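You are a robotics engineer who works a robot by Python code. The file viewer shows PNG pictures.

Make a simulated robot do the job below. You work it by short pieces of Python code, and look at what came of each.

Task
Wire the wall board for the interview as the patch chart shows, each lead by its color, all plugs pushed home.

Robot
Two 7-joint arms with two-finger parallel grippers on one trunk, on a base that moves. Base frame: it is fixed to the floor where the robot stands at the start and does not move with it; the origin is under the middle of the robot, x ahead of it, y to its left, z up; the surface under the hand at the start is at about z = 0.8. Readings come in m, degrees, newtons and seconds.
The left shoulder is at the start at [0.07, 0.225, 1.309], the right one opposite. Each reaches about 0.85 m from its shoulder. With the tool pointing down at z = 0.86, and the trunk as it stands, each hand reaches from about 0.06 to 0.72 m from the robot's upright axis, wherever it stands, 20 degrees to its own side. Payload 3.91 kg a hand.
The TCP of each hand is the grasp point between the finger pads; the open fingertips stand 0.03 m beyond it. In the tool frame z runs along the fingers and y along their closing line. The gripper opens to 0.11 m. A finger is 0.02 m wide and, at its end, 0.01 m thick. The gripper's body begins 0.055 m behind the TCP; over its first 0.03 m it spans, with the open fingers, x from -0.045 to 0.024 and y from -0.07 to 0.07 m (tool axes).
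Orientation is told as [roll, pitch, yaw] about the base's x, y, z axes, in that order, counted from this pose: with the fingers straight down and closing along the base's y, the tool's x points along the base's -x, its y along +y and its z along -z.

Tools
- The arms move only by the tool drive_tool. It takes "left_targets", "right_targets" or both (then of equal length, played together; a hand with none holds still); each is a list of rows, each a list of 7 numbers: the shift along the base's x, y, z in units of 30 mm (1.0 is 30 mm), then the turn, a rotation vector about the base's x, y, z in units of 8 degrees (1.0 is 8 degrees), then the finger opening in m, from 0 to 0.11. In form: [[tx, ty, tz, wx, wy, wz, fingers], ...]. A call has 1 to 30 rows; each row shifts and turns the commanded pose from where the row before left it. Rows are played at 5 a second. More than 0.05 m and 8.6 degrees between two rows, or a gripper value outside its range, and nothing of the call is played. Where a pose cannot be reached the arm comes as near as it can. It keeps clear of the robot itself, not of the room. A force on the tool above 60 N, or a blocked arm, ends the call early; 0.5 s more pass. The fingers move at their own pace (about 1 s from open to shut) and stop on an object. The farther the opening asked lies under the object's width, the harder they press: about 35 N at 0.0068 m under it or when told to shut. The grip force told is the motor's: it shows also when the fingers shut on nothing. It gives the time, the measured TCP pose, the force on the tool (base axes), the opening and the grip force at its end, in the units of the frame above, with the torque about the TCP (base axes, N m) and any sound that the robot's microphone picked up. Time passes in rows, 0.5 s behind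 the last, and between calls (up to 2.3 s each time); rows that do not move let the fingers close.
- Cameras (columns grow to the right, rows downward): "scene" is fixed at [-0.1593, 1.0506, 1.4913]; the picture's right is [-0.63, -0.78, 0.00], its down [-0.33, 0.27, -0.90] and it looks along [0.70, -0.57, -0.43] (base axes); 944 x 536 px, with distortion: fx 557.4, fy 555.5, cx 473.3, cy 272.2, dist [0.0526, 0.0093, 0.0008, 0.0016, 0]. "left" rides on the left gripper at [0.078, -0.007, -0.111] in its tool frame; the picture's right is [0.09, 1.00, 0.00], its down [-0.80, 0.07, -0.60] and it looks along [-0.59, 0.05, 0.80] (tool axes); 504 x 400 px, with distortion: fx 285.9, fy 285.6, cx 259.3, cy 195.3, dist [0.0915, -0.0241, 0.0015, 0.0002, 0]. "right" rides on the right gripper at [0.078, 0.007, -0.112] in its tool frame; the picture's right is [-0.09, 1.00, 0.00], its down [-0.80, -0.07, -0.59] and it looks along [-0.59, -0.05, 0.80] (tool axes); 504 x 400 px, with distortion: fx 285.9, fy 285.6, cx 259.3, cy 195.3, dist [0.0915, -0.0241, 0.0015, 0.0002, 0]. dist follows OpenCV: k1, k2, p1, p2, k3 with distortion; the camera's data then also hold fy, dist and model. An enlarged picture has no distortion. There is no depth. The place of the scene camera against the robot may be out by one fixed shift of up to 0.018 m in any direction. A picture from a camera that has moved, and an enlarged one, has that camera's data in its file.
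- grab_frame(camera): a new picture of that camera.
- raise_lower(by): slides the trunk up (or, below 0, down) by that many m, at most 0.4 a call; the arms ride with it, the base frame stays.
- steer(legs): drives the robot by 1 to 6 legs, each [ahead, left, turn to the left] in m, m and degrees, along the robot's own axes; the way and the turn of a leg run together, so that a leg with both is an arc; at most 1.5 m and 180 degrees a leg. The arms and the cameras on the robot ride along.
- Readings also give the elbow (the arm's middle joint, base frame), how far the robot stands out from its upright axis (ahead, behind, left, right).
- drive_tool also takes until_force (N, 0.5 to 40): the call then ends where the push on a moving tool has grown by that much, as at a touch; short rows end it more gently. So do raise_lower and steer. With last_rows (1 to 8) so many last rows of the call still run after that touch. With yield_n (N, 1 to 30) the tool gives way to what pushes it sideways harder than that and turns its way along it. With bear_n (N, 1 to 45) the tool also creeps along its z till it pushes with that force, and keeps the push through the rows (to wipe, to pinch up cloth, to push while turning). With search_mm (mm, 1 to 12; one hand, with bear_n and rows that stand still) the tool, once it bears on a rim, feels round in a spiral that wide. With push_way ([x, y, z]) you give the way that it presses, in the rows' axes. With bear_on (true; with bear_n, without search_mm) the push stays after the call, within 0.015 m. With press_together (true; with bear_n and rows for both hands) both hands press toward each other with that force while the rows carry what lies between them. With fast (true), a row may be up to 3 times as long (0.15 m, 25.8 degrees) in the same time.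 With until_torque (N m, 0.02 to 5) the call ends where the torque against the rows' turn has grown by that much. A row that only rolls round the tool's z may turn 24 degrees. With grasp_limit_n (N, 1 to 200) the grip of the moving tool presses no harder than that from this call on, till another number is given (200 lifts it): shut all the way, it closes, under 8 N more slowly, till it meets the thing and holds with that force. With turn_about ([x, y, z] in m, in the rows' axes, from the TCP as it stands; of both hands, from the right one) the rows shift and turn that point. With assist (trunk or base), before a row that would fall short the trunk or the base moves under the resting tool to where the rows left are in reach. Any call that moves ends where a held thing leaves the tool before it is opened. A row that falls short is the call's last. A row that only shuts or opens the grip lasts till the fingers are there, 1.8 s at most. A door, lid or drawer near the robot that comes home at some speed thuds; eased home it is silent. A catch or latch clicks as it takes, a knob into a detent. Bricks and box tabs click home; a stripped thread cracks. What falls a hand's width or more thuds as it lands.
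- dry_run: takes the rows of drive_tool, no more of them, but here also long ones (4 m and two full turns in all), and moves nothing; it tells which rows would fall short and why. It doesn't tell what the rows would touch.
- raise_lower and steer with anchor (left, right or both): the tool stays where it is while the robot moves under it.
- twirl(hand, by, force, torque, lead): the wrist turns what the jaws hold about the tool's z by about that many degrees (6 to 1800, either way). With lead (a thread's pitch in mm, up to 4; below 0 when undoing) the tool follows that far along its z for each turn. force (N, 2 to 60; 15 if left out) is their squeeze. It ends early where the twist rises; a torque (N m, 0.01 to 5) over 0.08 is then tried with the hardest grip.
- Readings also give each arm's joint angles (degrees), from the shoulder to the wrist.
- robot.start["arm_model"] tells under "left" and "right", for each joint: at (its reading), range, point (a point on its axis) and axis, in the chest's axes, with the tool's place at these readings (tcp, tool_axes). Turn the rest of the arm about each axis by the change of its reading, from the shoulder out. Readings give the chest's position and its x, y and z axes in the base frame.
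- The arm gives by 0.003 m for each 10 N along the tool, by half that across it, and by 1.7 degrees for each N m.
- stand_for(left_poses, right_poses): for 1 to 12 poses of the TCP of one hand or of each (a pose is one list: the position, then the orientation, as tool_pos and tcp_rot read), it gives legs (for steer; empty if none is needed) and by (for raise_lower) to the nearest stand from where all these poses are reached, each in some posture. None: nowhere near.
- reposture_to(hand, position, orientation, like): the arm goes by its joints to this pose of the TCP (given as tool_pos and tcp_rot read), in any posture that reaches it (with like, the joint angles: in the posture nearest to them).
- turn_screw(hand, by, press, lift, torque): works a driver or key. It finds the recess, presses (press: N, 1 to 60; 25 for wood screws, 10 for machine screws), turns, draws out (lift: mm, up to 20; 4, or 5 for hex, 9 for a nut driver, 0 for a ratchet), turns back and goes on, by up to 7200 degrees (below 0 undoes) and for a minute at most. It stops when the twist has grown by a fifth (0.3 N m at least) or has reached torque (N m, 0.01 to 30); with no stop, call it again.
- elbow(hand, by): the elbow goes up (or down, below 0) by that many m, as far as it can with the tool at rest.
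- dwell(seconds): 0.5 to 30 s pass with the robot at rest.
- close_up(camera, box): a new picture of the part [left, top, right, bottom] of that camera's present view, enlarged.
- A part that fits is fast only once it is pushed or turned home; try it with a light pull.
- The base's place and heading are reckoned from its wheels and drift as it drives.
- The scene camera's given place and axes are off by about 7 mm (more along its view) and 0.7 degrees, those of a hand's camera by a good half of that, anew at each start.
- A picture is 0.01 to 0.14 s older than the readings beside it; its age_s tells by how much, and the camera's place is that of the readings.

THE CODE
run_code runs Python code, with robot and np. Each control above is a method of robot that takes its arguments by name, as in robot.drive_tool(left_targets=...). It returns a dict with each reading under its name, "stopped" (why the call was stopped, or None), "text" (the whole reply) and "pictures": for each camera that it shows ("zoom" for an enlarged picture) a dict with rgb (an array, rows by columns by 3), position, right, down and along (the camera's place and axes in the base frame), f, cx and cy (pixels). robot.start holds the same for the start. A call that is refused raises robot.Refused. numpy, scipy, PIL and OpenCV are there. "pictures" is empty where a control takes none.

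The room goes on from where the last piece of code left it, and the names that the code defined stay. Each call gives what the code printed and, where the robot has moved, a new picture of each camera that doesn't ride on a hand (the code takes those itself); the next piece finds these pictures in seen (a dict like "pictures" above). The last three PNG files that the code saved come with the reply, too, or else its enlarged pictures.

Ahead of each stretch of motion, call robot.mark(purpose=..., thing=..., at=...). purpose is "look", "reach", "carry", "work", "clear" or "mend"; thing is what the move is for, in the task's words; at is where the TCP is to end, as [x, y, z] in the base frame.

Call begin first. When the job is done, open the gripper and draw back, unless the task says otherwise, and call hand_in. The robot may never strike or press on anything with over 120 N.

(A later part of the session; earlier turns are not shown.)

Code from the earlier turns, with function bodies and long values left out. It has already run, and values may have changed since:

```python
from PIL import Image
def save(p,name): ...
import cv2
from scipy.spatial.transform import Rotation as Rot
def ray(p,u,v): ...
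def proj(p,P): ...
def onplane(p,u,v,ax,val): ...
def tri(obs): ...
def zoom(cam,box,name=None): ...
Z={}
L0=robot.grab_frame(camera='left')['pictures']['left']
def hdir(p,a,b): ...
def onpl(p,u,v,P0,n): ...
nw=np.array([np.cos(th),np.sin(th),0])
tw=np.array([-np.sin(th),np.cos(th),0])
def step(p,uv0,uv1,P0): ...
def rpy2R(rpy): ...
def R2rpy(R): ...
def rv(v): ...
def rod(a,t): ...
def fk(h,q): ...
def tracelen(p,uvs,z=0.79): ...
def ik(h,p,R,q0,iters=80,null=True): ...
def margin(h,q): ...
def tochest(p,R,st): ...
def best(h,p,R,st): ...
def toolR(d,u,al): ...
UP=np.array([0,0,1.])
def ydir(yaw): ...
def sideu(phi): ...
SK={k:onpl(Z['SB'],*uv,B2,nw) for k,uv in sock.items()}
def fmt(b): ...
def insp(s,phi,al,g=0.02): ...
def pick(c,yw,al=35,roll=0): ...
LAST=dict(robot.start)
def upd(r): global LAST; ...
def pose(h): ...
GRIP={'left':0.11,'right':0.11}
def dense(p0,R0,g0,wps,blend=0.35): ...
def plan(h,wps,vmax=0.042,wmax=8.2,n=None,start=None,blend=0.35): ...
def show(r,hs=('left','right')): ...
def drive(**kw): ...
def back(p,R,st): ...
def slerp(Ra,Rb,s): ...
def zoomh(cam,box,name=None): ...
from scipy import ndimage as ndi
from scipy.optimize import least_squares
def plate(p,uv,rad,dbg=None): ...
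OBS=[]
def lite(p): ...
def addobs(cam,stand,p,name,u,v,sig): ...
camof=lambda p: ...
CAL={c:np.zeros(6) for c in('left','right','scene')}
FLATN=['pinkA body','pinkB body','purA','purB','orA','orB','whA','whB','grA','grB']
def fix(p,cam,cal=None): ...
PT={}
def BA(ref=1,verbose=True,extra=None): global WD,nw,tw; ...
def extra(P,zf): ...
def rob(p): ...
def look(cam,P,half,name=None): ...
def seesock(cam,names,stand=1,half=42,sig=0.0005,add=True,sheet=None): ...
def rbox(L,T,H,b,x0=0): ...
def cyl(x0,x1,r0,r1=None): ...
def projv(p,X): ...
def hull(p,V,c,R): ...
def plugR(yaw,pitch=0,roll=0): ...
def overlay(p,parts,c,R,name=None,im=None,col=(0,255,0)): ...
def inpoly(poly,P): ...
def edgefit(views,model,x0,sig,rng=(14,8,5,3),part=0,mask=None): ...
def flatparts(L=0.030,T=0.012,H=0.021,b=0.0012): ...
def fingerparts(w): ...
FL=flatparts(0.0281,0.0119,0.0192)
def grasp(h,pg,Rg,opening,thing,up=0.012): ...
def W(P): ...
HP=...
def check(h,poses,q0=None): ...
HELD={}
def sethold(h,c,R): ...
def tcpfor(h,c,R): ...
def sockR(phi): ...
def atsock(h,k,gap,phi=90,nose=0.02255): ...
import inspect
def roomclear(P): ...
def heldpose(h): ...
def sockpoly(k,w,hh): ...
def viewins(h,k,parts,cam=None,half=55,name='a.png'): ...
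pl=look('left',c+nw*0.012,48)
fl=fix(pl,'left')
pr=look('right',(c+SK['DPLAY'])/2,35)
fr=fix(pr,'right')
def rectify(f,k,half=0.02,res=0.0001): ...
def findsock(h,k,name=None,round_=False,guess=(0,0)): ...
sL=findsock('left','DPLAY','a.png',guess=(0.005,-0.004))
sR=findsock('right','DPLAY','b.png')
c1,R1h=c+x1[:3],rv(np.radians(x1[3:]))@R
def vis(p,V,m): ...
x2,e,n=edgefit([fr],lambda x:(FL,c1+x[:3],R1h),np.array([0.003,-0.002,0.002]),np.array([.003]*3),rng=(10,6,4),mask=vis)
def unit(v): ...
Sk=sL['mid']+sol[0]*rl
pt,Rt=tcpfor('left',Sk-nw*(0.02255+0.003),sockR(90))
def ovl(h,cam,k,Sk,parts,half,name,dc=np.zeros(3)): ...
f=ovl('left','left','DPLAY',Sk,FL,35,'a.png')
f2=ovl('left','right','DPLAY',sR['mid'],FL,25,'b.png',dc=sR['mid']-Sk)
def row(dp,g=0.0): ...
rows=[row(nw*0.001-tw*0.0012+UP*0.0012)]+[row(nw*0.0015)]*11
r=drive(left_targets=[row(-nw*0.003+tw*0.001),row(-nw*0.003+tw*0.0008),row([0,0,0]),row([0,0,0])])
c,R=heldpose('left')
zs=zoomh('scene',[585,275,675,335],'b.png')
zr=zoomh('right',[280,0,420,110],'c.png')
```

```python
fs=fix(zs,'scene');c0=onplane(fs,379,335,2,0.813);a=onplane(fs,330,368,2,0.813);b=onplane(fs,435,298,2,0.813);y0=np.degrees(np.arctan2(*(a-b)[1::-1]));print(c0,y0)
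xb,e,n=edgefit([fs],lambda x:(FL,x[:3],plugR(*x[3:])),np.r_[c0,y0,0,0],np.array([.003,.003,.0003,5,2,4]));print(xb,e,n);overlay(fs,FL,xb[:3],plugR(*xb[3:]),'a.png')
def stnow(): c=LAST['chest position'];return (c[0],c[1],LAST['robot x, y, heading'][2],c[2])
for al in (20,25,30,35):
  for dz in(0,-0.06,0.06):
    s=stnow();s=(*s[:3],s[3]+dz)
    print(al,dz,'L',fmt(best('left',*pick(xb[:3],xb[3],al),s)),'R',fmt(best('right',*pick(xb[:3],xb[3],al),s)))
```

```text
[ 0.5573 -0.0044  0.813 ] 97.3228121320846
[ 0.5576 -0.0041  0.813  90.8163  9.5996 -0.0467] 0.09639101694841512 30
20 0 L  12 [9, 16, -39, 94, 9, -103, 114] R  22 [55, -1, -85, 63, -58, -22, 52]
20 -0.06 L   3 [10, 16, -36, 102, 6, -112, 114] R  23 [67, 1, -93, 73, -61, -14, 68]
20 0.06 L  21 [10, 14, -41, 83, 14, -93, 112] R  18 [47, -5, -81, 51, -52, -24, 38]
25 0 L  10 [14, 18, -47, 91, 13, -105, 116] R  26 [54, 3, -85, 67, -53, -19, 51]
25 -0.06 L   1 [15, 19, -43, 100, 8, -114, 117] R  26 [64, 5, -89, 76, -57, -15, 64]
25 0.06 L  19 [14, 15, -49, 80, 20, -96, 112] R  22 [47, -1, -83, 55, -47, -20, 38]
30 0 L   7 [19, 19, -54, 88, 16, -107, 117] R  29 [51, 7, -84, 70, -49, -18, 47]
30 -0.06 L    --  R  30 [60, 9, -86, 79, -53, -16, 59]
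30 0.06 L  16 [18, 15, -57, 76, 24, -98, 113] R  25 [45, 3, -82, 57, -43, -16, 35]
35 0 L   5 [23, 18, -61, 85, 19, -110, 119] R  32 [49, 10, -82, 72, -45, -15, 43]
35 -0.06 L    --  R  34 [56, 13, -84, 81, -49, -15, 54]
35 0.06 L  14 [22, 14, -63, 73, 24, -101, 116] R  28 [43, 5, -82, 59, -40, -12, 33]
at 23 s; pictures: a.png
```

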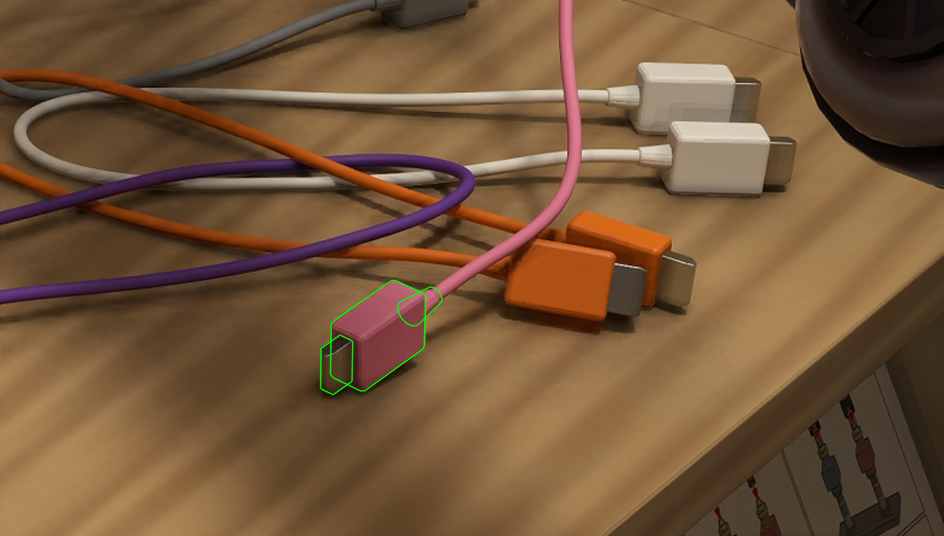

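```python
def hsv(p): return cv2.cvtColor(np.asarray(p['rgb']).astype('uint8'),cv2.COLOR_RGB2HSV).astype(int)
HUE={'pink':(162,179,60,200,70),'purple':(125,150,90,255,40),'orange':(5,14,170,255,70),'yellow':(19,28,190,255,90),'green':(45,75,90,255,35),'blue':(100,120,110,255,35),'red':(-4,4,160,255,60)}
def cmask(p,col):
    H=hsv(p);h0,h1,s0,s1,v0=HUE[col];h=H[...,0]
    if h0<0:h=np.where(h>90,h-180,h)
    return (h>=h0)&(h<=h1)&(H[...,1]>=s0)&(H[...,1]<=s1)&(H[...,2]>=v0)
za=zoomh('scene',[580,170,700,330],'a.png');zb=zoomh('right',[200,0,440,190],'b.png')
fa,fb=fix(za,'scene'),fix(zb,'right');ma=cmask(za,'pink');db=ndi.distance_transform_edt(~cmask(zb,'pink'))
for v in range(20,500,25):
    xs=np.nonzero(ma[v])[0]
    if len(xs)<2:continue
    o,d=ray(fa,np.median(xs),v);X=o+d*np.linspace(1.3,1.7,400)[:,None];uv=projv(fb,X);ok=(uv[:,0]>0)&(uv[:,0]<503)&(uv[:,1]>0)&(uv[:,1]<395)
    if ok.any():
        dd=db[uv[ok,1].astype(int),uv[ok,0].astype(int)];print(v,X[ok][dd<=dd.min()+0.5].mean(0),dd.min().round(1))
def armpts(h,poses):
    cp=np.array(LAST['chest position']);CA=np.array(LAST['chest axes']).T;q=np.radians(LAST[h+'_joint angles']);out=[]
    for p,R in poses:
        q,e=ik(h,CA.T@(p-cp),CA.T@R,q,12,null=False);_,_,J,_=fk(h,q);J=J@CA.T+cp
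        out.append(np.vstack([[J[3]+(J[4]-J[3])*s for s in np.linspace(0,1,6)],HP@R.T+p,[p+R[:,2]*0.03]]))
    return out
from scipy.spatial.distance import cdist
def mutual(pl,pr): 
    d=[cdist(a,b).min() for a,b in zip(armpts('left',pl),armpts('right',pr))];print('between arms',np.round(d,2))
tp,tR=pose('left');pwl=np.array([0.63,0.12,0.99]);Rwl=pick([0,0,0],-92,35,12)[1]
GRIP['left']=0.032
rowsL,posL=plan('left',[(tp-nw*0.022+tw*0.05,tR,0.032),(tp-nw*0.09+tw*0.13,slerp(tR,Rwl,0.25),0.032),(pwl,Rwl,0.032)])
GRIP['left']=0
rowsL=[[0,0,0,0,0,0,0.032]]+rowsL;posL=[(tp,tR)]+posL
pgB,RgB=pick(xb[:3]+[0,0,0.002],xb[3],35);preB=pgB+[0,0,0.07]
rowsR,posR=plan('right',[(np.array([0.52,-0.2,1.12]),slerp(pose('right')[1],RgB,0.7),0.05),(preB+[0,-0.01,0.04],RgB,0.034),(preB,RgB,0.034)],n=len(rowsL)-1)
rowsR=[[0,0,0,0,0,0,0.11]]+rowsR;posR=[pose('right')]+posR
print(len(rowsL),np.abs(np.array(rowsR)[:,:3]).max());check('left',posL);check('right',posR);mutual(posL,posR)
print(robot.dry_run(left_targets=rowsL,right_targets=rowsR)['text'])
```

```text
70 [ 0.7952 -0.1978  1.0343] 0.0
145 [ 0.699  -0.2008  0.9936] 0.0
170 [ 0.6887 -0.1927  0.9767] 0.0
195 [ 0.6379 -0.194   0.9699] 0.0
245 [ 0.5598 -0.2004  0.9505] 4.0
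270 [ 0.5074 -0.1646  0.9562] 35.1
295 [ 0.6194 -0.1597  0.8983] 0.0
320 [ 0.5872 -0.1147  0.9004] 1.0
345 [ 0.5822 -0.1122  0.8817] 1.0
370 [ 0.5543 -0.0708  0.8833] 9.2
395 [ 0.5435 -0.0621  0.8693] 0.0
420 [ 0.5295 -0.0411  0.8608] 18.2
445 [ 0.5358 -0.0216  0.8437] 12.4
470 [0.5538 0.0008 0.8224] 0.0
495 [0.5441 0.0189 0.8119] 8.5
21 1.0144424529924054
clear {('hand', 'boxes'): (0.03, 0)} q end [ 60.  65. -67.  86. -66.  20.  10.]
clear {} q end [  85.    7. -120.   87.  -24.    1.   82.]
between arms [0.35 0.34 0.34 0.34 0.32 0.3  0.28 0.26 0.25 0.23 0.22 0.2  0.19 0.17 0.16 0.15 0.14 0.13 0.13 0.13 0.13]
every row is in reach
at 23 s; pictures: scene, a.png, b.png
```

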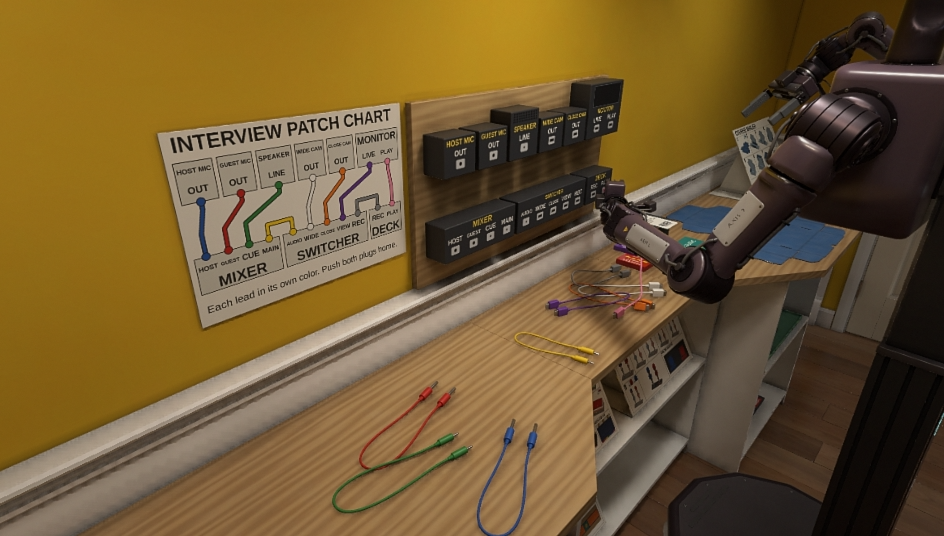

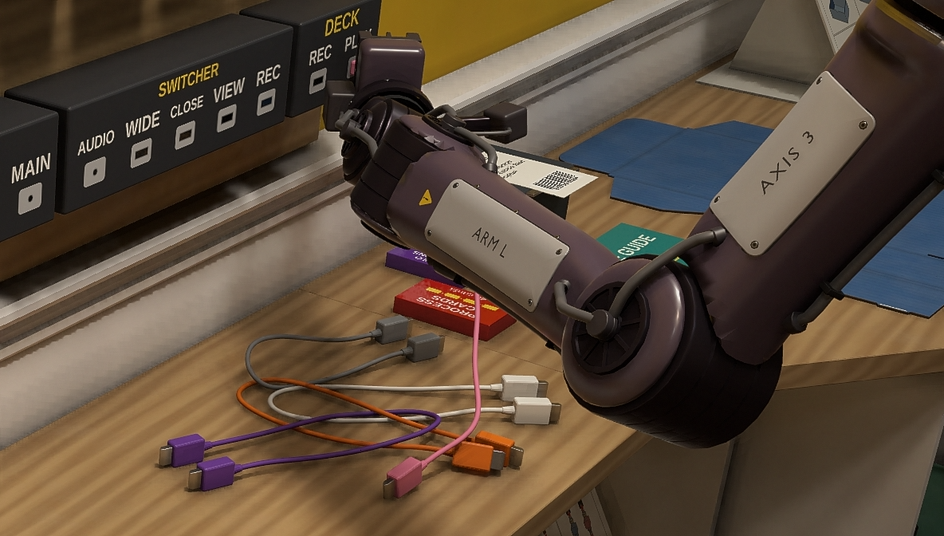

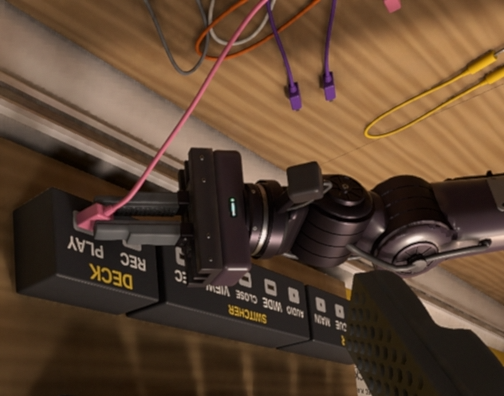

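```python
robot.mark(purpose='reach',thing='pink lead, second plug',at=[float(a) for a in pgB])
r=drive(left_targets=rowsL,right_targets=rowsR);show(r)
def fitplug(views,parts,x0,sig=(.003,.003,.002,5,5,5),rng=(14,8,5,3),names='abc'):
    fs=[fix(p,p['cam']) for p in views]
    x,e,n=edgefit(fs,lambda x:(parts,x[:3],plugR(*x[3:])),np.array(x0,float),np.array(sig),rng=rng);print('fit',x,round(e,2),n)
    for f,nm in zip(fs,names):overlay(f,parts,x[:3],plugR(*x[3:]),nm+'.png')
    return x
vs=[look('right',xb[:3],50),look('left',xb[:3],42),look('scene',xb[:3],70)]
xb2=fitplug(vs,FL,xb+[0,0,0.002,0,0,0],rng=(25,14,8,5,3))
```

```text
stopped: None t 28.9
left [0.6309, 0.1182, 0.9918] [14.4, -34.0, -100.8] F [-0.7, 0.4, -0.2] M [0.0, -0.01, 0.03] w 0.0318 0.0 q [58.3, 64.4, -64.5, 87.4, -67.5, 18.8, 10.4] el [0.3003, 0.3112, 1.2418]
right [0.5588, -0.0183, 0.9077] [-0.3, -34.5, 91.3] F [0.4, 0.3, -0.2] M [0.02, 0.01, 0.02] w 0.0337 0.0 q [81.0, 10.1, -114.5, 87.6, -29.5, -1.4, 77.4] el [0.5177, -0.426, 1.2581]
  >> left joints allow a turn about the tool's z of: [190.0, -170.0] | right joints allow a turn about the tool's z of: [150.0, -270.0]
fit [ 0.5588 -0.0032  0.8138 97.7196  1.4339  0.1907] 0.48 107
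at 29 s; pictures: scene, a.png, b.png, c.png
```

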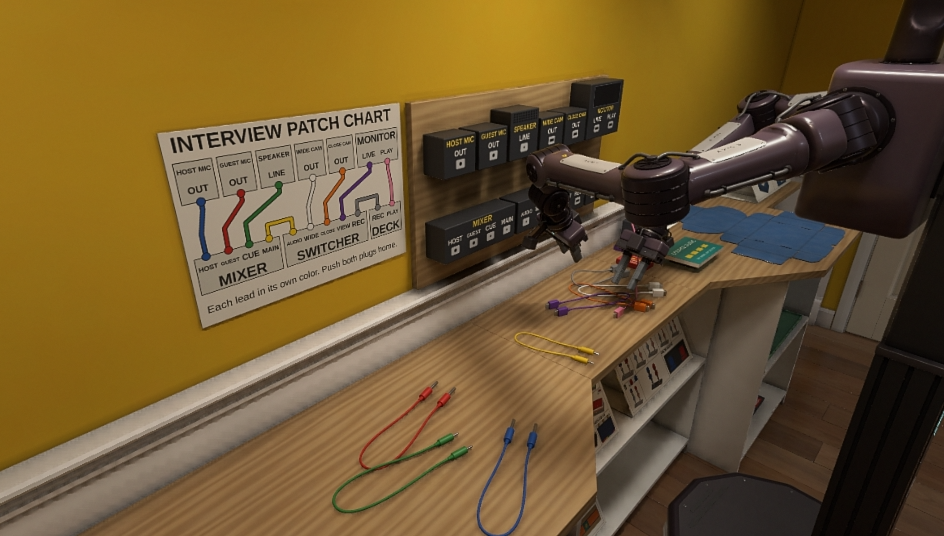

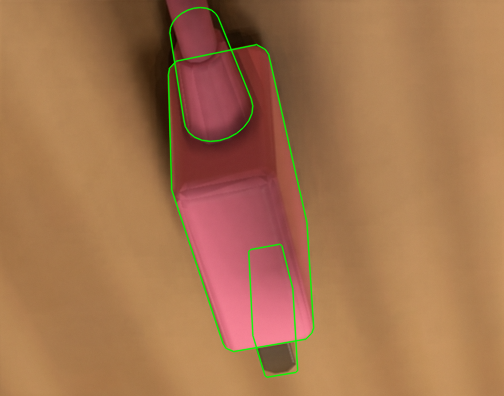

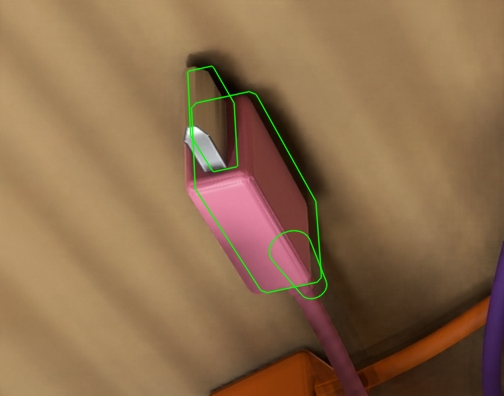

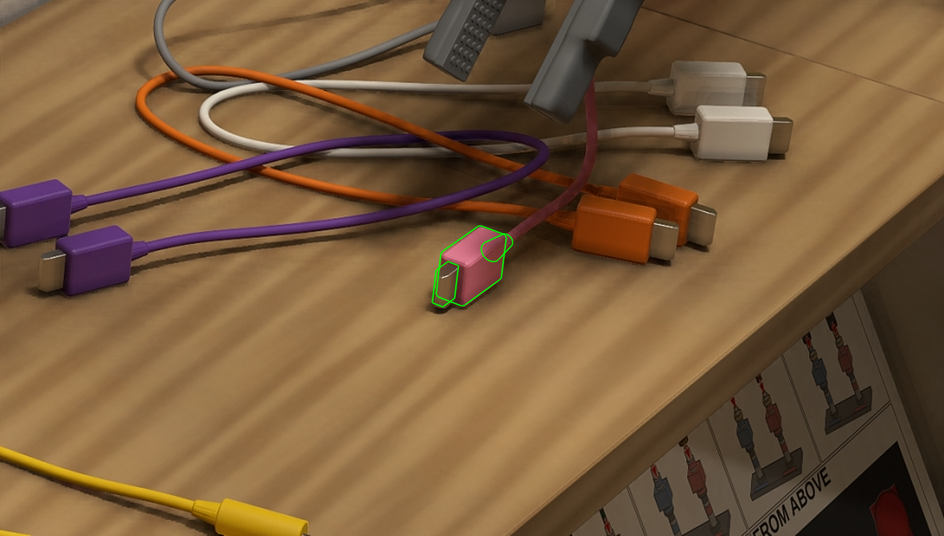

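```python
pR=robot.grab_frame(camera='right')['pictures']['right'];pL=robot.grab_frame(camera='left')['pictures']['left'];save(pR,'a.png');save(pL,'b.png')
zoomh('scene',[570,170,700,330],'c.png');
```

```text
at 29 s; pictures: a.png, b.png, c.png
```

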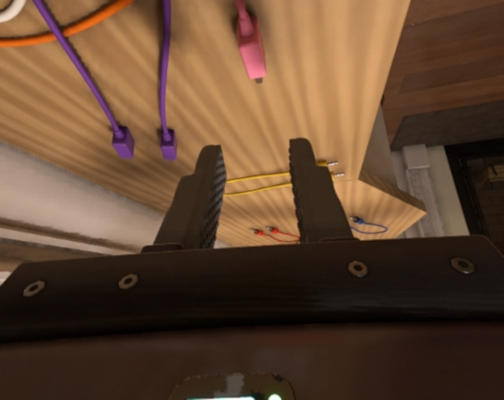

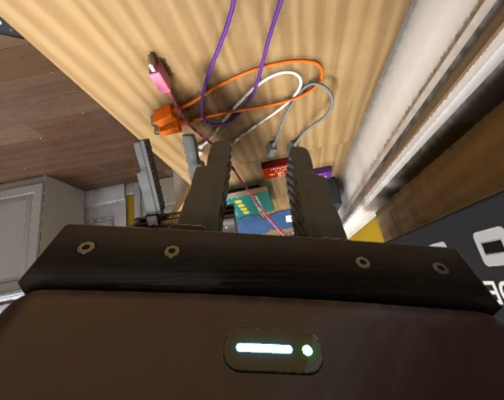

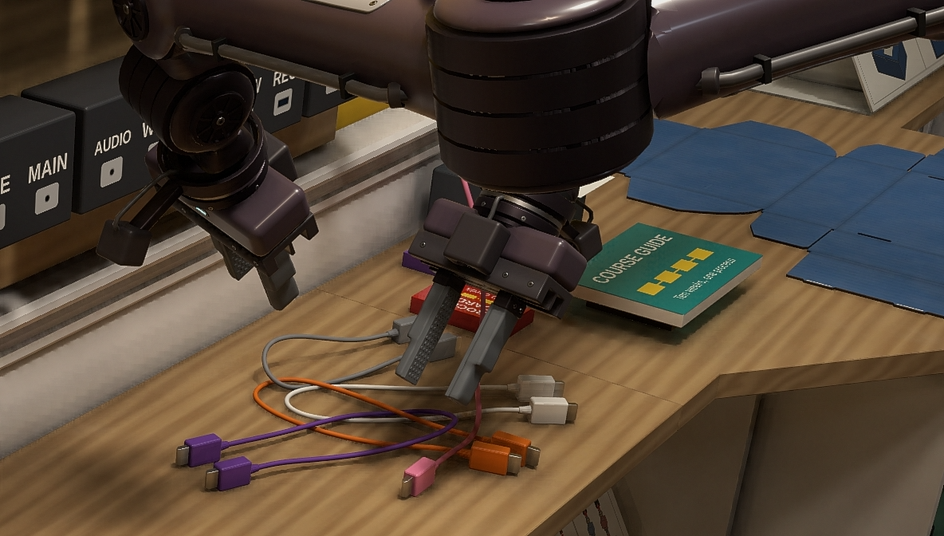

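```python
def match(fa,uvs,fb,poly,lo,hi):
    poly=np.array(poly,float);pl=np.vstack([np.linspace(a,b,30) for a,b in zip(poly[:-1],poly[1:])]);out=[]
    for uv in uvs:
        o,d=ray(fa,*uv);X=o+d*np.linspace(lo,hi,500)[:,None];D=cdist(projv(fb,X),pl).min(1);j=D.argmin();print(X[j],D[j].round(1));out.append(X[j])
    return np.array(out)
cab=match(fix(pL,'left'),[(180,107),(195,128),(210,143),(235,172),(258,204),(280,232)],fa,[(422,463),(450,449),(470,433),(478,405),(476,350),(477,300),(474,220),(462,175)],0.25,0.6)
pgB,RgB=pick(xb2[:3]-0.0005*ydir(xb2[3]),xb2[3]);print('cam at grasp',pgB+RgB@[0.084,0.007,-0.12])
```

```text
[ 0.5652 -0.0594  0.8118] 0.3
[ 0.5745 -0.1096  0.8118] 0.4
[ 0.5907 -0.1386  0.8221] 0.7
[ 0.622  -0.1712  0.8608] 0.2
[ 0.6521 -0.1998  0.9108] 0.4
[ 0.6817 -0.2153  0.9595] 0.5
cam at grasp [ 0.5725 -0.1558  0.8852]
at 29 s; pictures: none, as the robot has not moved
```

```python
r=grasp('right',pgB+[0,0,0.0005],RgB,0.034,'pink lead, second plug')
def refithold(h,parts,name='a.png',others=()):
    """plug lies in the tool's y=0 plane; fit its x,z and pitch in the hand, and a small y"""
    tp,tR=pose(h);ct,Rt=HELD[h];c,_=heldpose(h)
    fs=[fix(look(h,c,45),h)]+[fix(look(o,c,70 if o=='scene' else 42),o) for o in others]
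    def m(x): return parts,tp+tR@(ct+x[:3]),tR@rv([0,np.radians(x[3]),0])@Rt
    x,e,n=edgefit(fs,m,np.zeros(4),np.array([.0006,.001,.0006,.6]),rng=(14,8,5,3))
    HELD[h]=(ct+x[:3],rv([0,np.radians(x[3]),0])@Rt);print('in hand',x,round(e,2),n,HELD[h][0])
    for f,nm in zip(fs,[name,'b.png','c.png']):overlay(f,*m(x),nm)
def sethold2(h,c,R):
    tp,tR=pose(h);d=tR.T@R[:,0];al=np.degrees(np.arctan2(d[2],-d[0]));ct=tR.T@(c-tp);ct[1]=0
    HELD[h]=(ct,toolR(np.array([1.,0,0]),UP,al).T);print('alpha',al,ct)
sethold2('right',xb2[:3],plugR(*xb2[3:]));refithold('right',FL)
p0,R0_=pose('right');p1,R1_=atsock('right','MPLAY',0.10,-90);p2,R2_=atsock('right','MPLAY',0.04,-90)
rows,poses=plan('right',[(p0+[0,0,0.08],R0_,0),(p1+[-0.03,0.02,-0.03],slerp(R0_,R1_,0.9),0),(p1+nw*0.02,R1_,0),(p2,R2_,0)]);print(len(rows));check('right',poses);print(robot.dry_run(right_targets=rows)['text'])
```

```text
stopped: None t 31.4
right [0.5587, -0.0186, 0.8353] [0.3, -35.2, 97.3] F [0.2, -0.3, 0.1] M [0.0, 0.01, -0.03] w 0.011 34.9 q [73.6, 5.0, -119.7, 73.8, -23.5, 6.6, 66.9] el [0.5048, -0.3992, 1.2165]
  >> right joints allow a turn about the tool's z of: [170.0, -260.0]
target [ 0.5609 -0.0185  0.8356] [  0.     -35.      97.7196]
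alpha 36.63533719004388 [-0.0001  0.      0.0263]
in hand [-0.0002 -0.0002 -0.0019 -0.1472] 0.3 21 [-0.0003 -0.0002  0.0245]
19
clear {} q end [ 65.  62. -75. 109.   0.  13. 166.]
every row is in reach
at 31 s; pictures: scene, a.png
```

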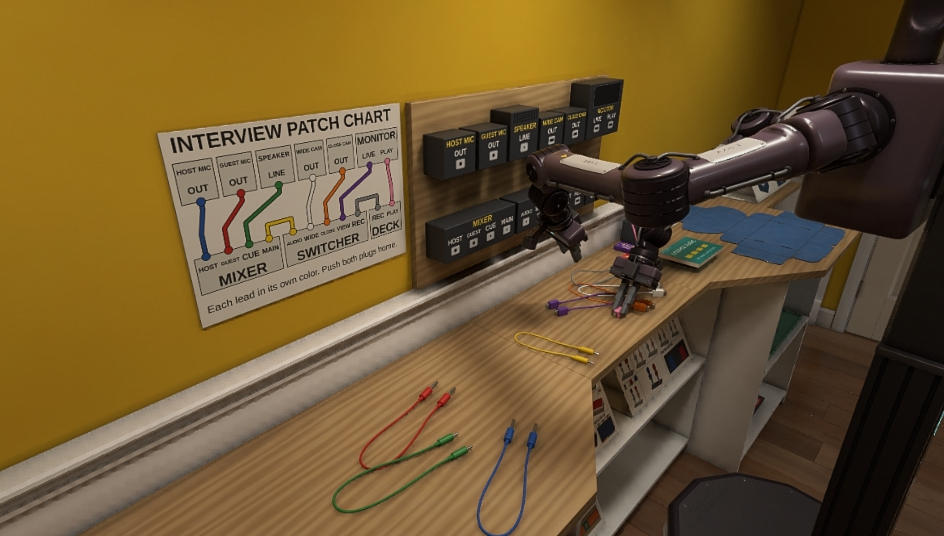

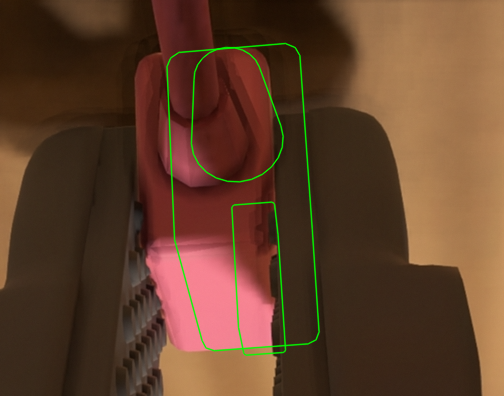

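```python
def centre(p,parts,c,R,rng=(14,8,5,3),mask=None,d0=np.zeros(3),name=None):
    f=fix(p,p['cam']);x,e,n=edgefit([f],lambda x:(parts,c+x,R),d0,np.full(3,0.002),rng=rng,mask=mask)
    if name:overlay(f,parts,c+x,R,name)
    return proj(f,c+x),c+x
for p in vs:
    uv,_=centre(p,FL,xb2[:3],plugR(*xb2[3:]));addobs(p['cam'],1,p,'pinkB2',*uv,1/p['f'])
FLATN.append('pinkB2')
addobs('left',1,sL['p'],'DPLAY',*proj(sL['f'],sL['mid']),0.0004);addobs('right',1,sR['p'],'DPLAY',*proj(sR['f'],sR['mid']),0.0004)
addobs('left',1,pl,'heldA',*proj(fl,c1),0.0005);addobs('right',1,pr,'heldA',*proj(fr,c1+x2),0.0005)
c,R=heldpose('right');ph=look('right',c,45);uvh,ch=centre(ph,FL,c,R,d0=pose('right')[1][:,1]*-0.0027,name='a.png')
TOOLOBS=[('left',lite(pl),proj(fl,c1)),('right',lite(ph),uvh)]
import re
src=inspect.getsource(BA) if False else None
def toolres(cal):
    r=[]
    for h,p,uv in TOOLOBS:
        o,d=ray(fix(p,h,cal),*uv);X=p['tR'].T@(o+d*0.157-p['tp']);r.append(X[1]/0.0003)
    return r
_ls=least_squares
def least_squares(fun,x0,**kw):
    if len(x0)>40:
        g=lambda x:np.r_[fun(x),toolres({'left':x[:6],'right':x[6:12]})];return _ls(g,x0,**kw)
    return _ls(fun,x0,**kw)
ZF=BA(extra=extra);print(toolres(CAL),PT['pinkB2'],PT['heldA'],c1)
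```

```text
left [-1.7  2.7 -5.4] [0.26 0.4  0.29] sd [0.4 1.  1. ] [0.12 0.08 0.11]
right [4.5 0.7 6.5] [ 0.2  -0.33 -0.07] sd [0.6 0.9 1.1] [0.08 0.09 0.09]
scene [ 2.7 -0.4  4.8] [ 0.17  0.24 -0.67] sd [3.2 1.9 2.5] [0.09 0.12 0.1 ]
drift {0: array([ 0.0017,  0.0021, -0.0005])} wall 9.1 D 0.7517 z 1.2153 1.035 zf 0.811 sd [0.0018 0.0007 0.0006 0.0004 0.0006 0.0016] rms 0.41
worst [('right', 'pinkB2', np.float64(2.3)), ('left', 'pinkB2', np.float64(1.8)), ('scene', 'yelA body', np.float64(1.3)), ('right', 'VIEW', np.float64(1.2)), ('left', 'whA', np.float64(1.2))]
[np.float64(-1.0398551086506047), np.float64(-2.1457475695761623)] [ 0.5572 -0.0027  0.8113] [ 0.7348 -0.2123  1.0389] [ 0.7346 -0.2097  1.0378]
at 31 s; pictures: a.png
```

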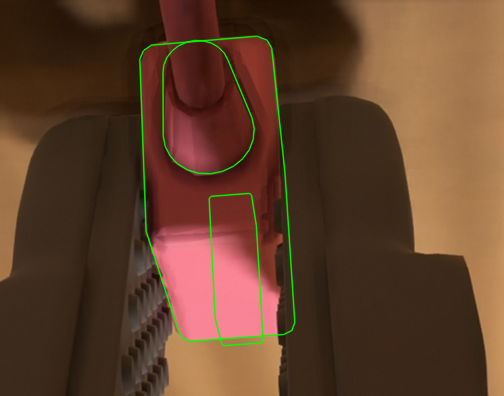

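```python
def hmask(p,V,m): return (V[2]<-0.003 and V[0]<-0.012) or (V[0]>0.012 and V[2]>0.008 and abs(V[1])<0.0045)
def refithold(h,parts,name='a.png',others=(),mask=hmask,sig=(.0005,.0005,.0005,.3)):
    tp,tR=pose(h);ct,Rt=HELD[h];c,_=heldpose(h)
    fs=[fix(look(h,c,45),h)]+[fix(look(o,c,70 if o=='scene' else 42),o) for o in others]
    def m(x): return parts,tp+tR@(ct+x[:3]),tR@rv([0,np.radians(x[3]),0])@Rt
    x,e,n=edgefit(fs,m,np.zeros(4),np.array(sig),rng=(16,10,6,4),mask=mask)
    HELD[h]=(ct+x[:3],rv([0,np.radians(x[3]),0])@Rt);print('in hand',x,round(e,2),n,HELD[h][0])
    for f,nm in zip(fs,[name,'b.png','c.png']):overlay(f,*m(x),nm)
sethold2('right',PT['pinkB2'],plugR(xb2[3],0.7,0));refithold('right',FL)
p0,R0_=pose('right');p1,R1_=atsock('right','MPLAY',0.10,-90);p2,R2_=atsock('right','MPLAY',0.04,-90)
rows,poses=plan('right',[(p0+[0,0,0.08],R0_,0),(p1+[-0.03,0.02,-0.03],slerp(R0_,R1_,0.9),0),(p1+nw*0.02,R1_,0),(p2,R2_,0)])
ex,_=plan('right',[(*atsock('right','MPLAY',-0.012,-90),0)],start=(p2,R2_))
t=robot.dry_run(right_targets=rows+ex)['text'];print(t)
if t.startswith('every'):
    robot.mark(purpose='carry',thing='pink lead to MONITOR PLAY',at=[float(a) for a in atsock('right','MPLAY',-0.0085,-90)[0]])
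    r=drive(right_targets=rows);show(r,('right',));print(p2,R2rpy(R2_))
    refithold('right',FL);sM=findsock('right','MPLAY','b.png');viewins('right','MPLAY',FL,'scene',50,'c.png')
```

```text
alpha 35.90142535646771 [0.0008 0.     0.0288]
in hand [-0.0011 -0.0006  0.0002  0.0318] 0.47 25 [-0.0003 -0.0006  0.029 ]
every row is in reach
stopped: None t 36.2
right [0.7179, -0.2221, 1.216] [89.8, -0.4, -27.0] F [0.2, 0.7, -0.5] M [0.0, 0.04, 0.0] w 0.011 34.6 q [66.8, 62.8, -78.2, 110.0, 1.8, 13.2, 166.2] el [0.3844, -0.6554, 1.2496]
  >> right joints allow a turn about the tool's z of: [10.0, -360.0]
[ 0.7161 -0.2232  1.2159] [ 90.      0.    -26.838]
in hand [-0.0006  0.0026  0.0013  0.0638] 0.27 25 [-0.0009  0.002   0.0304]
at 36 s; pictures: scene, a.png, b.png, c.png
```

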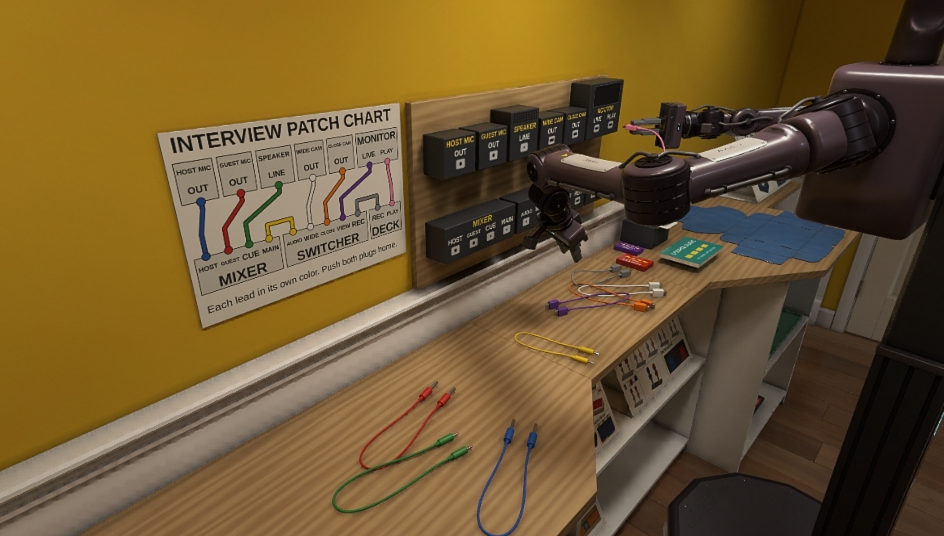

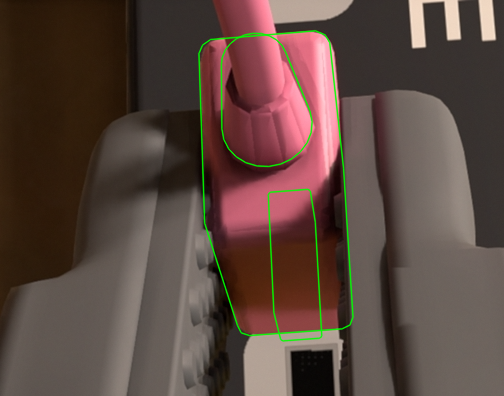

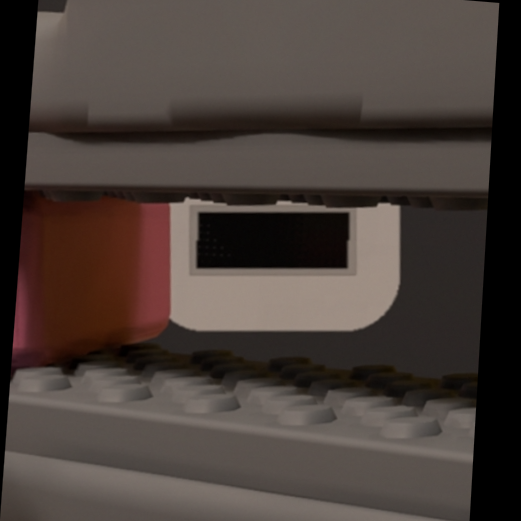

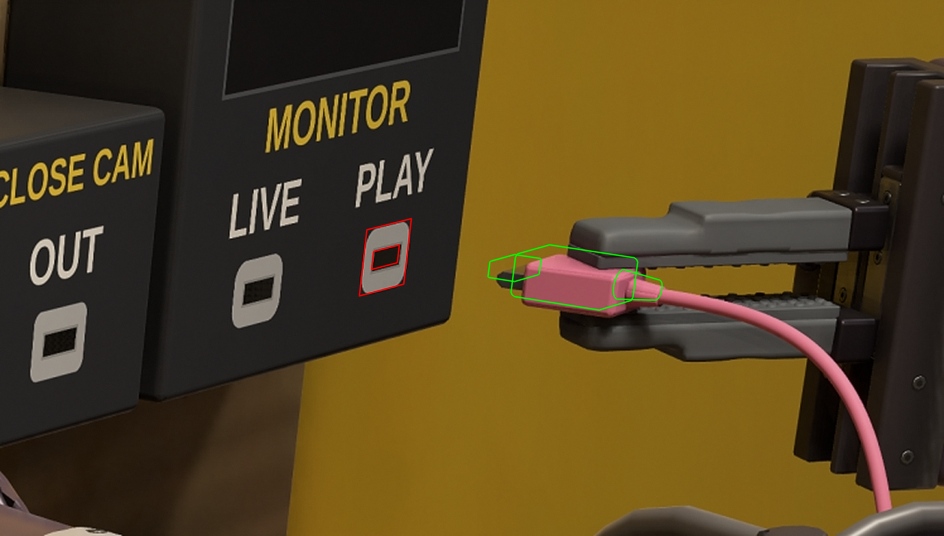

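```python
def mount(p): 
    M=np.c_[p['right'],p['down'],p['along']];return p['tR'].T@(p['position']-p['tp']),p['tR'].T@M
for k in ['L4','L7','R3','R6']: print(k,mount(Z[k])[0],mount(Z[k])[1][:,2])
for nm,p in [('pl',pl),('pr',pr),('vs0',vs[0]),('vs1',vs[1]),('ph',ph),('now',look('right',SK['MPLAY'],40)),('nowL',look('left',SK['HOST'],40))]: print(nm,mount(p)[0],mount(p)[1][:,2])
r=robot.grab_frame(camera='right');print(r.keys(),r['text'])
p=robot.start['pictures'];print(L0['position']-np.array(robot.start['left_tool_pos']))
```

```text
L4 [ 0.077  -0.0083 -0.1126] [-0.5903  0.0519  0.8056]
L7 [ 0.08   -0.0071 -0.1099] [-0.5914  0.0528  0.8047]
R3 [ 0.0797  0.0057 -0.111 ] [-0.5927 -0.0495  0.8041]
R6 [ 0.0766  0.0061 -0.1122] [-0.5923 -0.0535  0.804 ]
pl [ 0.0782 -0.0069 -0.1102] [-0.5966  0.0561  0.8006]
pr [ 0.0768  0.0067 -0.1101] [-0.5916 -0.0523  0.8045]
vs0 [ 0.0793  0.0069 -0.1122] [-0.5926 -0.0521  0.8037]
vs1 [ 0.0786 -0.0076 -0.1111] [-0.5916  0.0542  0.8043]
ph [ 0.0791  0.0043 -0.1118] [-0.5936 -0.052   0.803 ]
now [ 0.0784  0.0071 -0.1108] [-0.5926 -0.0514  0.8038]
nowL [ 0.0787 -0.0075 -0.1112] [-0.5919  0.0526  0.8042]
dict_keys(['stopped', 'text', 'taken', 'pictures']) taken
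[-0.078  -0.0065  0.1116]
at 36 s; pictures: 197_zoom.png, 199_zoom.png
```

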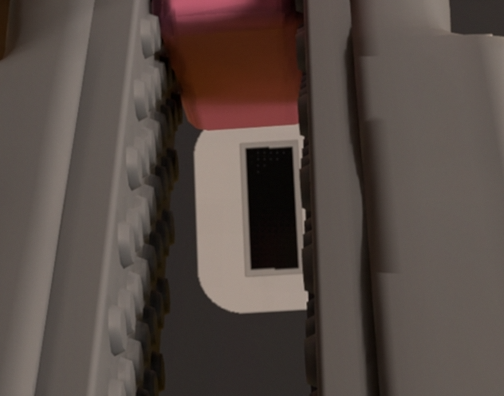

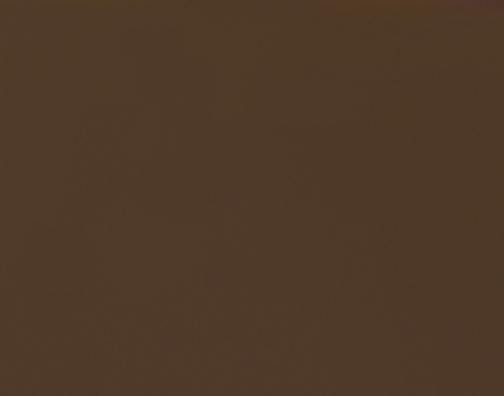

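```python
def ortho(M): U,_,V=np.linalg.svd(M);return U@V
MNT={}
for h,s in(('left',-1),('right',1)):
    al=unit(np.array([-0.5921,-s*0.0526,0.8042]));rt=unit(np.array([-s*0.0885,0.9961,0]));MNT[h]=(np.array([0.078,s*0.0069,-0.1115]),ortho(np.c_[rt,np.cross(al,rt),al]))
def camtcp(p,h):
    M=ortho(np.c_[p['right'],p['down'],p['along']]);R=M@MNT[h][1].T;return p['position']-R@MNT[h][0],R
now=look('right',SK['MPLAY'],40)
seq=[vs[0],ph,now];cm=[np.array([0.5609,-0.0185,0.8356])-[0.5588,-0.0183,0.9077],p2-np.array([0.5587,-0.0186,0.8353])]
for a,b,c_ in zip(seq[:-1],seq[1:],cm):
    print('cam-cmd',(camtcp(b,'right')[0]-camtcp(a,'right')[0]-c_)*1e3,'read-cmd',(b['tp']-a['tp']-c_)*1e3)
c_=np.array([0.7476,-0.1827,1.0348])-[0.7152,-0.1938,1.0391]
print('cam-cmd',(camtcp(f,'left')[0]-camtcp(pl,'left')[0]-c_)*1e3 if f['cam']=='left' else f['cam'],'read-cmd',(f['tp']-pl['tp']-c_)*1e3)
for nm,p,h in[('L7',Z['L7'],'left'),('pl',pl,'left'),('vs0',vs[0],'right'),('ph',ph,'right'),('now',now,'right')]:print(nm,R2rpy(camtcp(p,h)[1]),R2rpy(p['tR']))
for p in (Z['R6'],sR['p'],f2,zr,zb):print(p['position'],p['tp'])
```

```text
cam-cmd [ 0.4888  0.6905 -0.337 ] read-cmd [-2.2 -0.1 -0.3]
cam-cmd [-0.8133  2.414   0.5239] read-cmd [1.7958 1.0801 0.0802]
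cam-cmd [-7.5749  7.2225 -0.682 ] read-cmd [ 0.1  1.4 -1.3]
L7 [  -0.3011  -35.1488 -118.7862] [  -0.3  -35.2 -118.8]
pl [-89.6876  -0.0863  44.0467] [-89.7  -0.4  43.7]
vs0 [ -0.3009 -34.5388  91.3311] [ -0.3 -34.5  91.3]
ph [  0.2879 -35.3105  97.3436] [  0.3 -35.2  97.3]
now [ 89.8346  -0.4667 -27.0388] [ 89.8  -0.4 -27. ]
[ 0.4715 -0.6117  1.2719] [ 0.5473 -0.5011  1.2493]
[ 0.4705 -0.6126  1.2715] [ 0.5461 -0.5035  1.2507]
[ 0.4722 -0.608   1.2743] [ 0.547  -0.5023  1.2503]
[ 0.4717 -0.6139  1.2712] [ 0.5478 -0.5024  1.2493]
[ 0.4717 -0.6139  1.2712] [ 0.5478 -0.5024  1.2493]
at 36 s; pictures: 202_zoom.png
```

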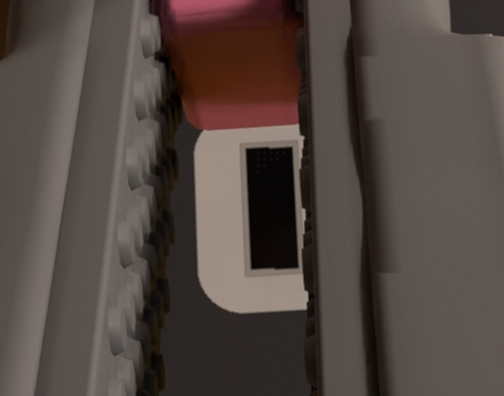

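```python
def tie(p,h,tp,tR):
    q=dict(p);q['position']=tp+tR@MNT[h][0];q['right'],q['down'],q['along']=(tR@MNT[h][1]).T;q['tp'],q['tR']=tp,tR;q['cam']=h;return q
for i,o in enumerate(OBS):
    if o[0]!='scene' and 'tp' in o[2]:
        a,Rr=camtcp(o[2],o[0]);OBS[i]=(o[0],o[1],tie(o[2],o[0],(a+o[2]['tp'])/2,Rr),*o[3:])
TOOLOBS=[(h,tie(p,h,*camtcp(p,h)),uv) for h,p,uv in TOOLOBS]
ZF=BA(extra=extra);print(toolres(CAL))
EST={}
def sync(h,pred=None,gain=0.6):
    p=robot.grab_frame(camera=h)['pictures'][h];a,Rr=camtcp(p,h);m=(a+np.array(LAST[h+'_tool_pos']))/2
    if pred is not None and np.linalg.norm(m-pred)<0.005:m=pred+gain*(m-pred)
    EST[h]=(m,Rr)
def pose(h): return EST[h][0].copy(),EST[h][1].copy()
def drive(**kw):
    r=upd(robot.drive_tool(**kw))
    for h in('left','right'):
        rows=kw.get(h+'_targets')
        if rows:
            GRIP[h]=rows[-1][6];d=np.array(rows)[:,:3].sum(0)*0.03
            sync(h,None if r['stopped'] else EST[h][0]+d,0.65 if np.linalg.norm(d)>0.1 else 0.4)
        else: sync(h,EST[h][0],0.3)
    return r
def zoomh(cam,box,name=None):
    p=zoom(cam,box,name);p['cam']=cam
    return p if cam=='scene' else tie(p,cam,*pose(cam))
def frame(cam,name=None):
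    p=robot.grab_frame(camera=cam)['pictures'][cam];p['cam']=cam
    if name:save(p,name)
    return p if cam=='scene' else tie(p,cam,*pose(cam))
def look(cam,P,half,name=None):
    p=frame(cam);u,v=proj(fix(p,cam),P);H,W_=p['rgb'].shape[:2];hh=half*H/W_
    u=np.clip(u,half,W_-half);v=np.clip(v,hh,H-hh)
    return zoomh(cam,[u-half,v-hh,u+half,v+hh],name)
sync('left');sync('right')
HELD['right']=(np.array([0,0,0.028]),HELD['right'][1]);refithold('right',FL,sig=(.001,.001,.001,.3))
def findhole(h,k,name=None,guess=(0,0),size=(0.0156,0.0058),round_=False):
    """dark hole on the bright plate, by template on the rectified picture"""
    p=look(h,SK[k]+tw*guess[0]+UP*guess[1],38);f=fix(p,h);im,a=rectify(f,k,0.026);g=ndi.gaussian_filter(im.astype('float32').mean(2),1.2)
    w,hh=size[0]*1e4,size[1]*1e4;m=12;Y,X=np.mgrid[-int(hh/2)-m:int(hh/2)+m+1,-int(w/2)-m:int(w/2)+m+1]
    T=((np.hypot(X,Y)>w/2) if round_ else((abs(X)>w/2)|(abs(Y)>hh/2))).astype('float32');T=ndi.gaussian_filter(T,1.2)
    M=cv2.matchTemplate(g,T,cv2.TM_CCOEFF_NORMED);sd=cv2.matchTemplate(g,T,cv2.TM_CCOEFF);M=M*(sd>0.4*sd.max())
    y,x=np.unravel_index(M.argmax(),M.shape);cx,cy=x+T.shape[1]//2,y+T.shape[0]//2;t=lambda x:-(a[0]+x*0.0001)
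    print('hole t,z mm',round(t(cx)*1e3,2),round(t(cy)*1e3,2),'score',M.max().round(2))
    im=im.copy()
    if round_:cv2.circle(im,(int(cx),int(cy)),int(w/2),(0,255,0))
    else:cv2.rectangle(im,(int(cx-w/2),int(cy-hh/2)),(int(cx+w/2),int(cy+hh/2)),(0,255,0))
    if name:Image.fromarray(im).save(name)
    return dict(p=p,f=f,mid=SK[k]+tw*t(cx)+UP*t(cy),score=M.max())
sM=findhole('right','MPLAY','b.png',size=(0.0153,0.0057));c,R=heldpose('right');print('rel own',W(c-sM['mid']),'axis',W(R[:,0]),W(R[:,2]))
def second(h,cam,k,sO,parts,name='c.png',mask=None):
    c,R=heldpose(h);p=look(cam,(c+SK[k])/2,70 if cam=='scene' else 40);f=fix(p,cam)
    x,e,n=edgefit([f],lambda x:(parts,c+x,R),np.zeros(3),np.full(3,0.003),rng=(14,10,6,4),mask=mask);overlay(f,parts,c+x,R,name)
    uv=proj(f,SK[k]);cc,cnt=plate(p,uv,max(np.abs(proj(f,SK[k]+tw*0.013*a+UP*0.01*b)-uv).max() for a in(-1,1) for b in(-1,1))*1.35+8);S2=onpl(f,*cc,SK[k],nw)
    rl=unit(sO['mid']-sO['f']['position']);rr=unit(c+x-f['position']);a=c-sO['mid'];b=c+x-S2
    sol,res_,_,_=np.linalg.lstsq(np.c_[-rl,-rr],b-a,rcond=None);print(cam,'plug shift',W(x),'sock shift',W(S2-SK[k]),'lam',sol,'res',np.sqrt(res_),'rel',W(a-sol[0]*rl),W(b+sol[1]*rr))
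    return sO['mid']+sol[0]*rl
Sk2=second('right','scene','MPLAY',sM,FL)
```

```text
left [-0.5  0.7 -5.4] [0.06 0.22 0.19] sd [0.4 1.  0.9] [0.12 0.07 0.1 ]
right [ 2.1 -0.9  6.2] [ 0.06 -0.22 -0.04] sd [0.4 0.9 1. ] [0.08 0.08 0.09]
scene [1.7 1.4 7.3] [ 0.24  0.31 -0.66] sd [3.1 1.8 2.4] [0.09 0.12 0.09]
drift {0: array([ 0.0013,  0.0016, -0.0008])} wall 9.18 D 0.7516 z 1.2147 1.0346 zf 0.8108 sd [0.0017 0.0007 0.0005 0.0004 0.0006 0.0015] rms 0.31
worst [('left', 'grB', np.float64(1.1)), ('scene', 'yelA body', np.float64(1.1)), ('right', 'orB', np.float64(1.0)), ('left', 'pinkB2', np.float64(0.9)), ('right', 'orA', np.float64(0.9))]
[np.float64(-0.6179132055540971), np.float64(-0.34715942450782444)]
in hand [ 0.     -0.0002  0.0023 -0.0278] 0.4 26 [ 0.     -0.0002  0.0303]
hole t,z mm 0.9 0.5 score 0.92
rel own [-0.0604  0.0026  0.0007] axis [ 1.     -0.0043  0.0049] [-0.0044 -1.      0.0071]
scene plug shift [-0.0015 -0.0029 -0.0007] sock shift [-0.      0.0002  0.0001] lam [ 0.0024 -0.0018] res [0.] rel [-0.0627  0.0019  0.0008] [-0.0627  0.0019  0.0008]
at 36 s; pictures: a.png, b.png, c.png
```

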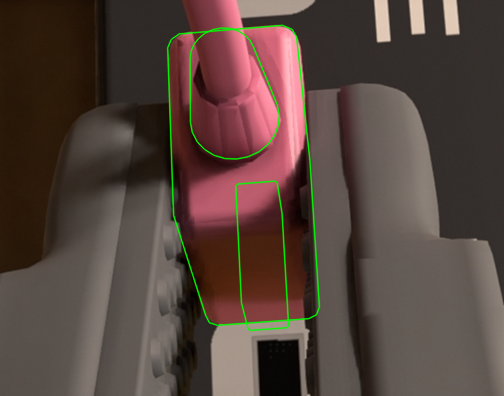

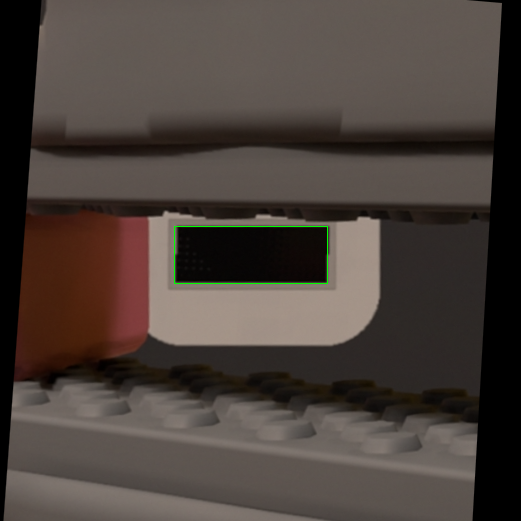

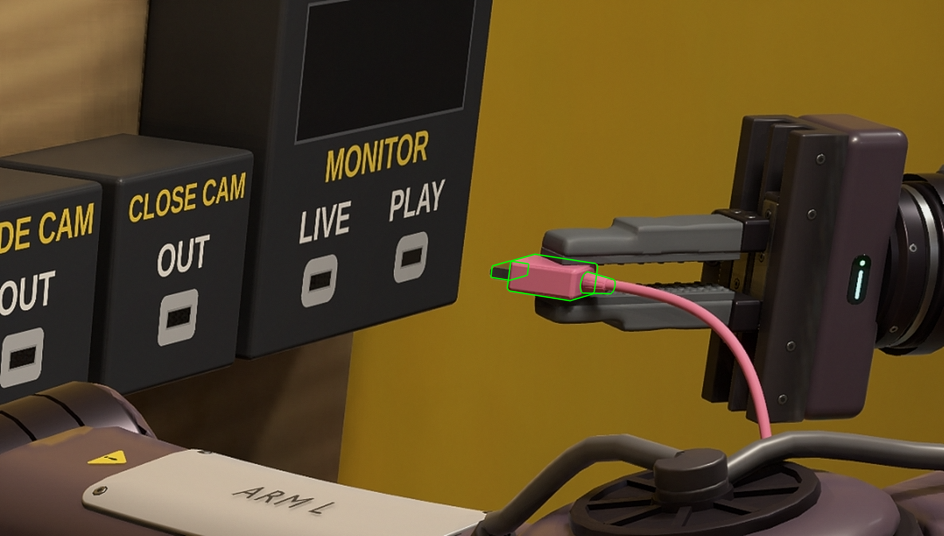

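```python
def insert(h,k,Sk,phi,thing,half=0.01405,pin=0.0085,force=15,over=0.011,R=None):
    tp,tR=pose(h);ph_,Rh=tcpfor(h,Sk-nw*half,sockR(phi) if R is None else R)
    robot.mark(purpose='work',thing=thing,at=[float(a) for a in ph_])
    pa=ph_-nw*(pin+0.012);D=(pa-tp)@nw;n1=max(2,int(np.ceil(D/0.005)));w=np.degrees(Rot.from_matrix(Rh@tR.T).as_rotvec())/8
    rows=[[*map(float,(pa-tp)/n1/0.03),*map(float,w/n1),0.0] for _ in range(n1)]
    rows+=[row(nw*0.005)]*2
    rest=pin+0.002;n2=int(np.ceil(rest/0.0028));rows+=[row(nw*rest/n2)]*n2
    n3=int(np.ceil(over/0.0016));rows+=[row(nw*over/n3)]*n3
    r=drive(**{h+'_targets':rows},until_force=force);show(r,(h,))
    c,_=heldpose(h);print('rel',W(c-Sk),'home at',-half,'F',W(np.array(r[h+'_contact_force'])));return r
r=insert('right','MPLAY',Sk2,-90,'push pink plug home in MONITOR PLAY')
look('scene',SK['MPLAY'],50,'a.png');look('right',SK['MPLAY'],50,'b.png');
```

```text
stopped: stopped in row 19 (right hand): the force on the tool changed by as much as was asked; the commanded pose now lies on the row's line, as far along as the tool got t 40.4
right [0.7648, -0.2181, 1.2152] [90.5, -0.1, -26.3] F [-6.2, -4.2, 1.5] M [0.09, -0.07, 0.07] w 0.011 35.1 q [67.6, 55.0, -76.5, 97.8, -0.6, 18.5, 166.0] el [0.412, -0.6315, 1.2381]
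  >> right joints allow a turn about the tool's z of: [50.0, -360.0] | heard: snap | stopped in row 19 (right hand): the force on the tool changed by as much as was asked; the commanded pose now lies on the row's line, as far along as the tool got
rel [-0.0155 -0.0025 -0.0002] home at -0.01405 F [-6.7906 -3.1571  1.5   ]
at 40 s; pictures: scene, a.png, b.png
```

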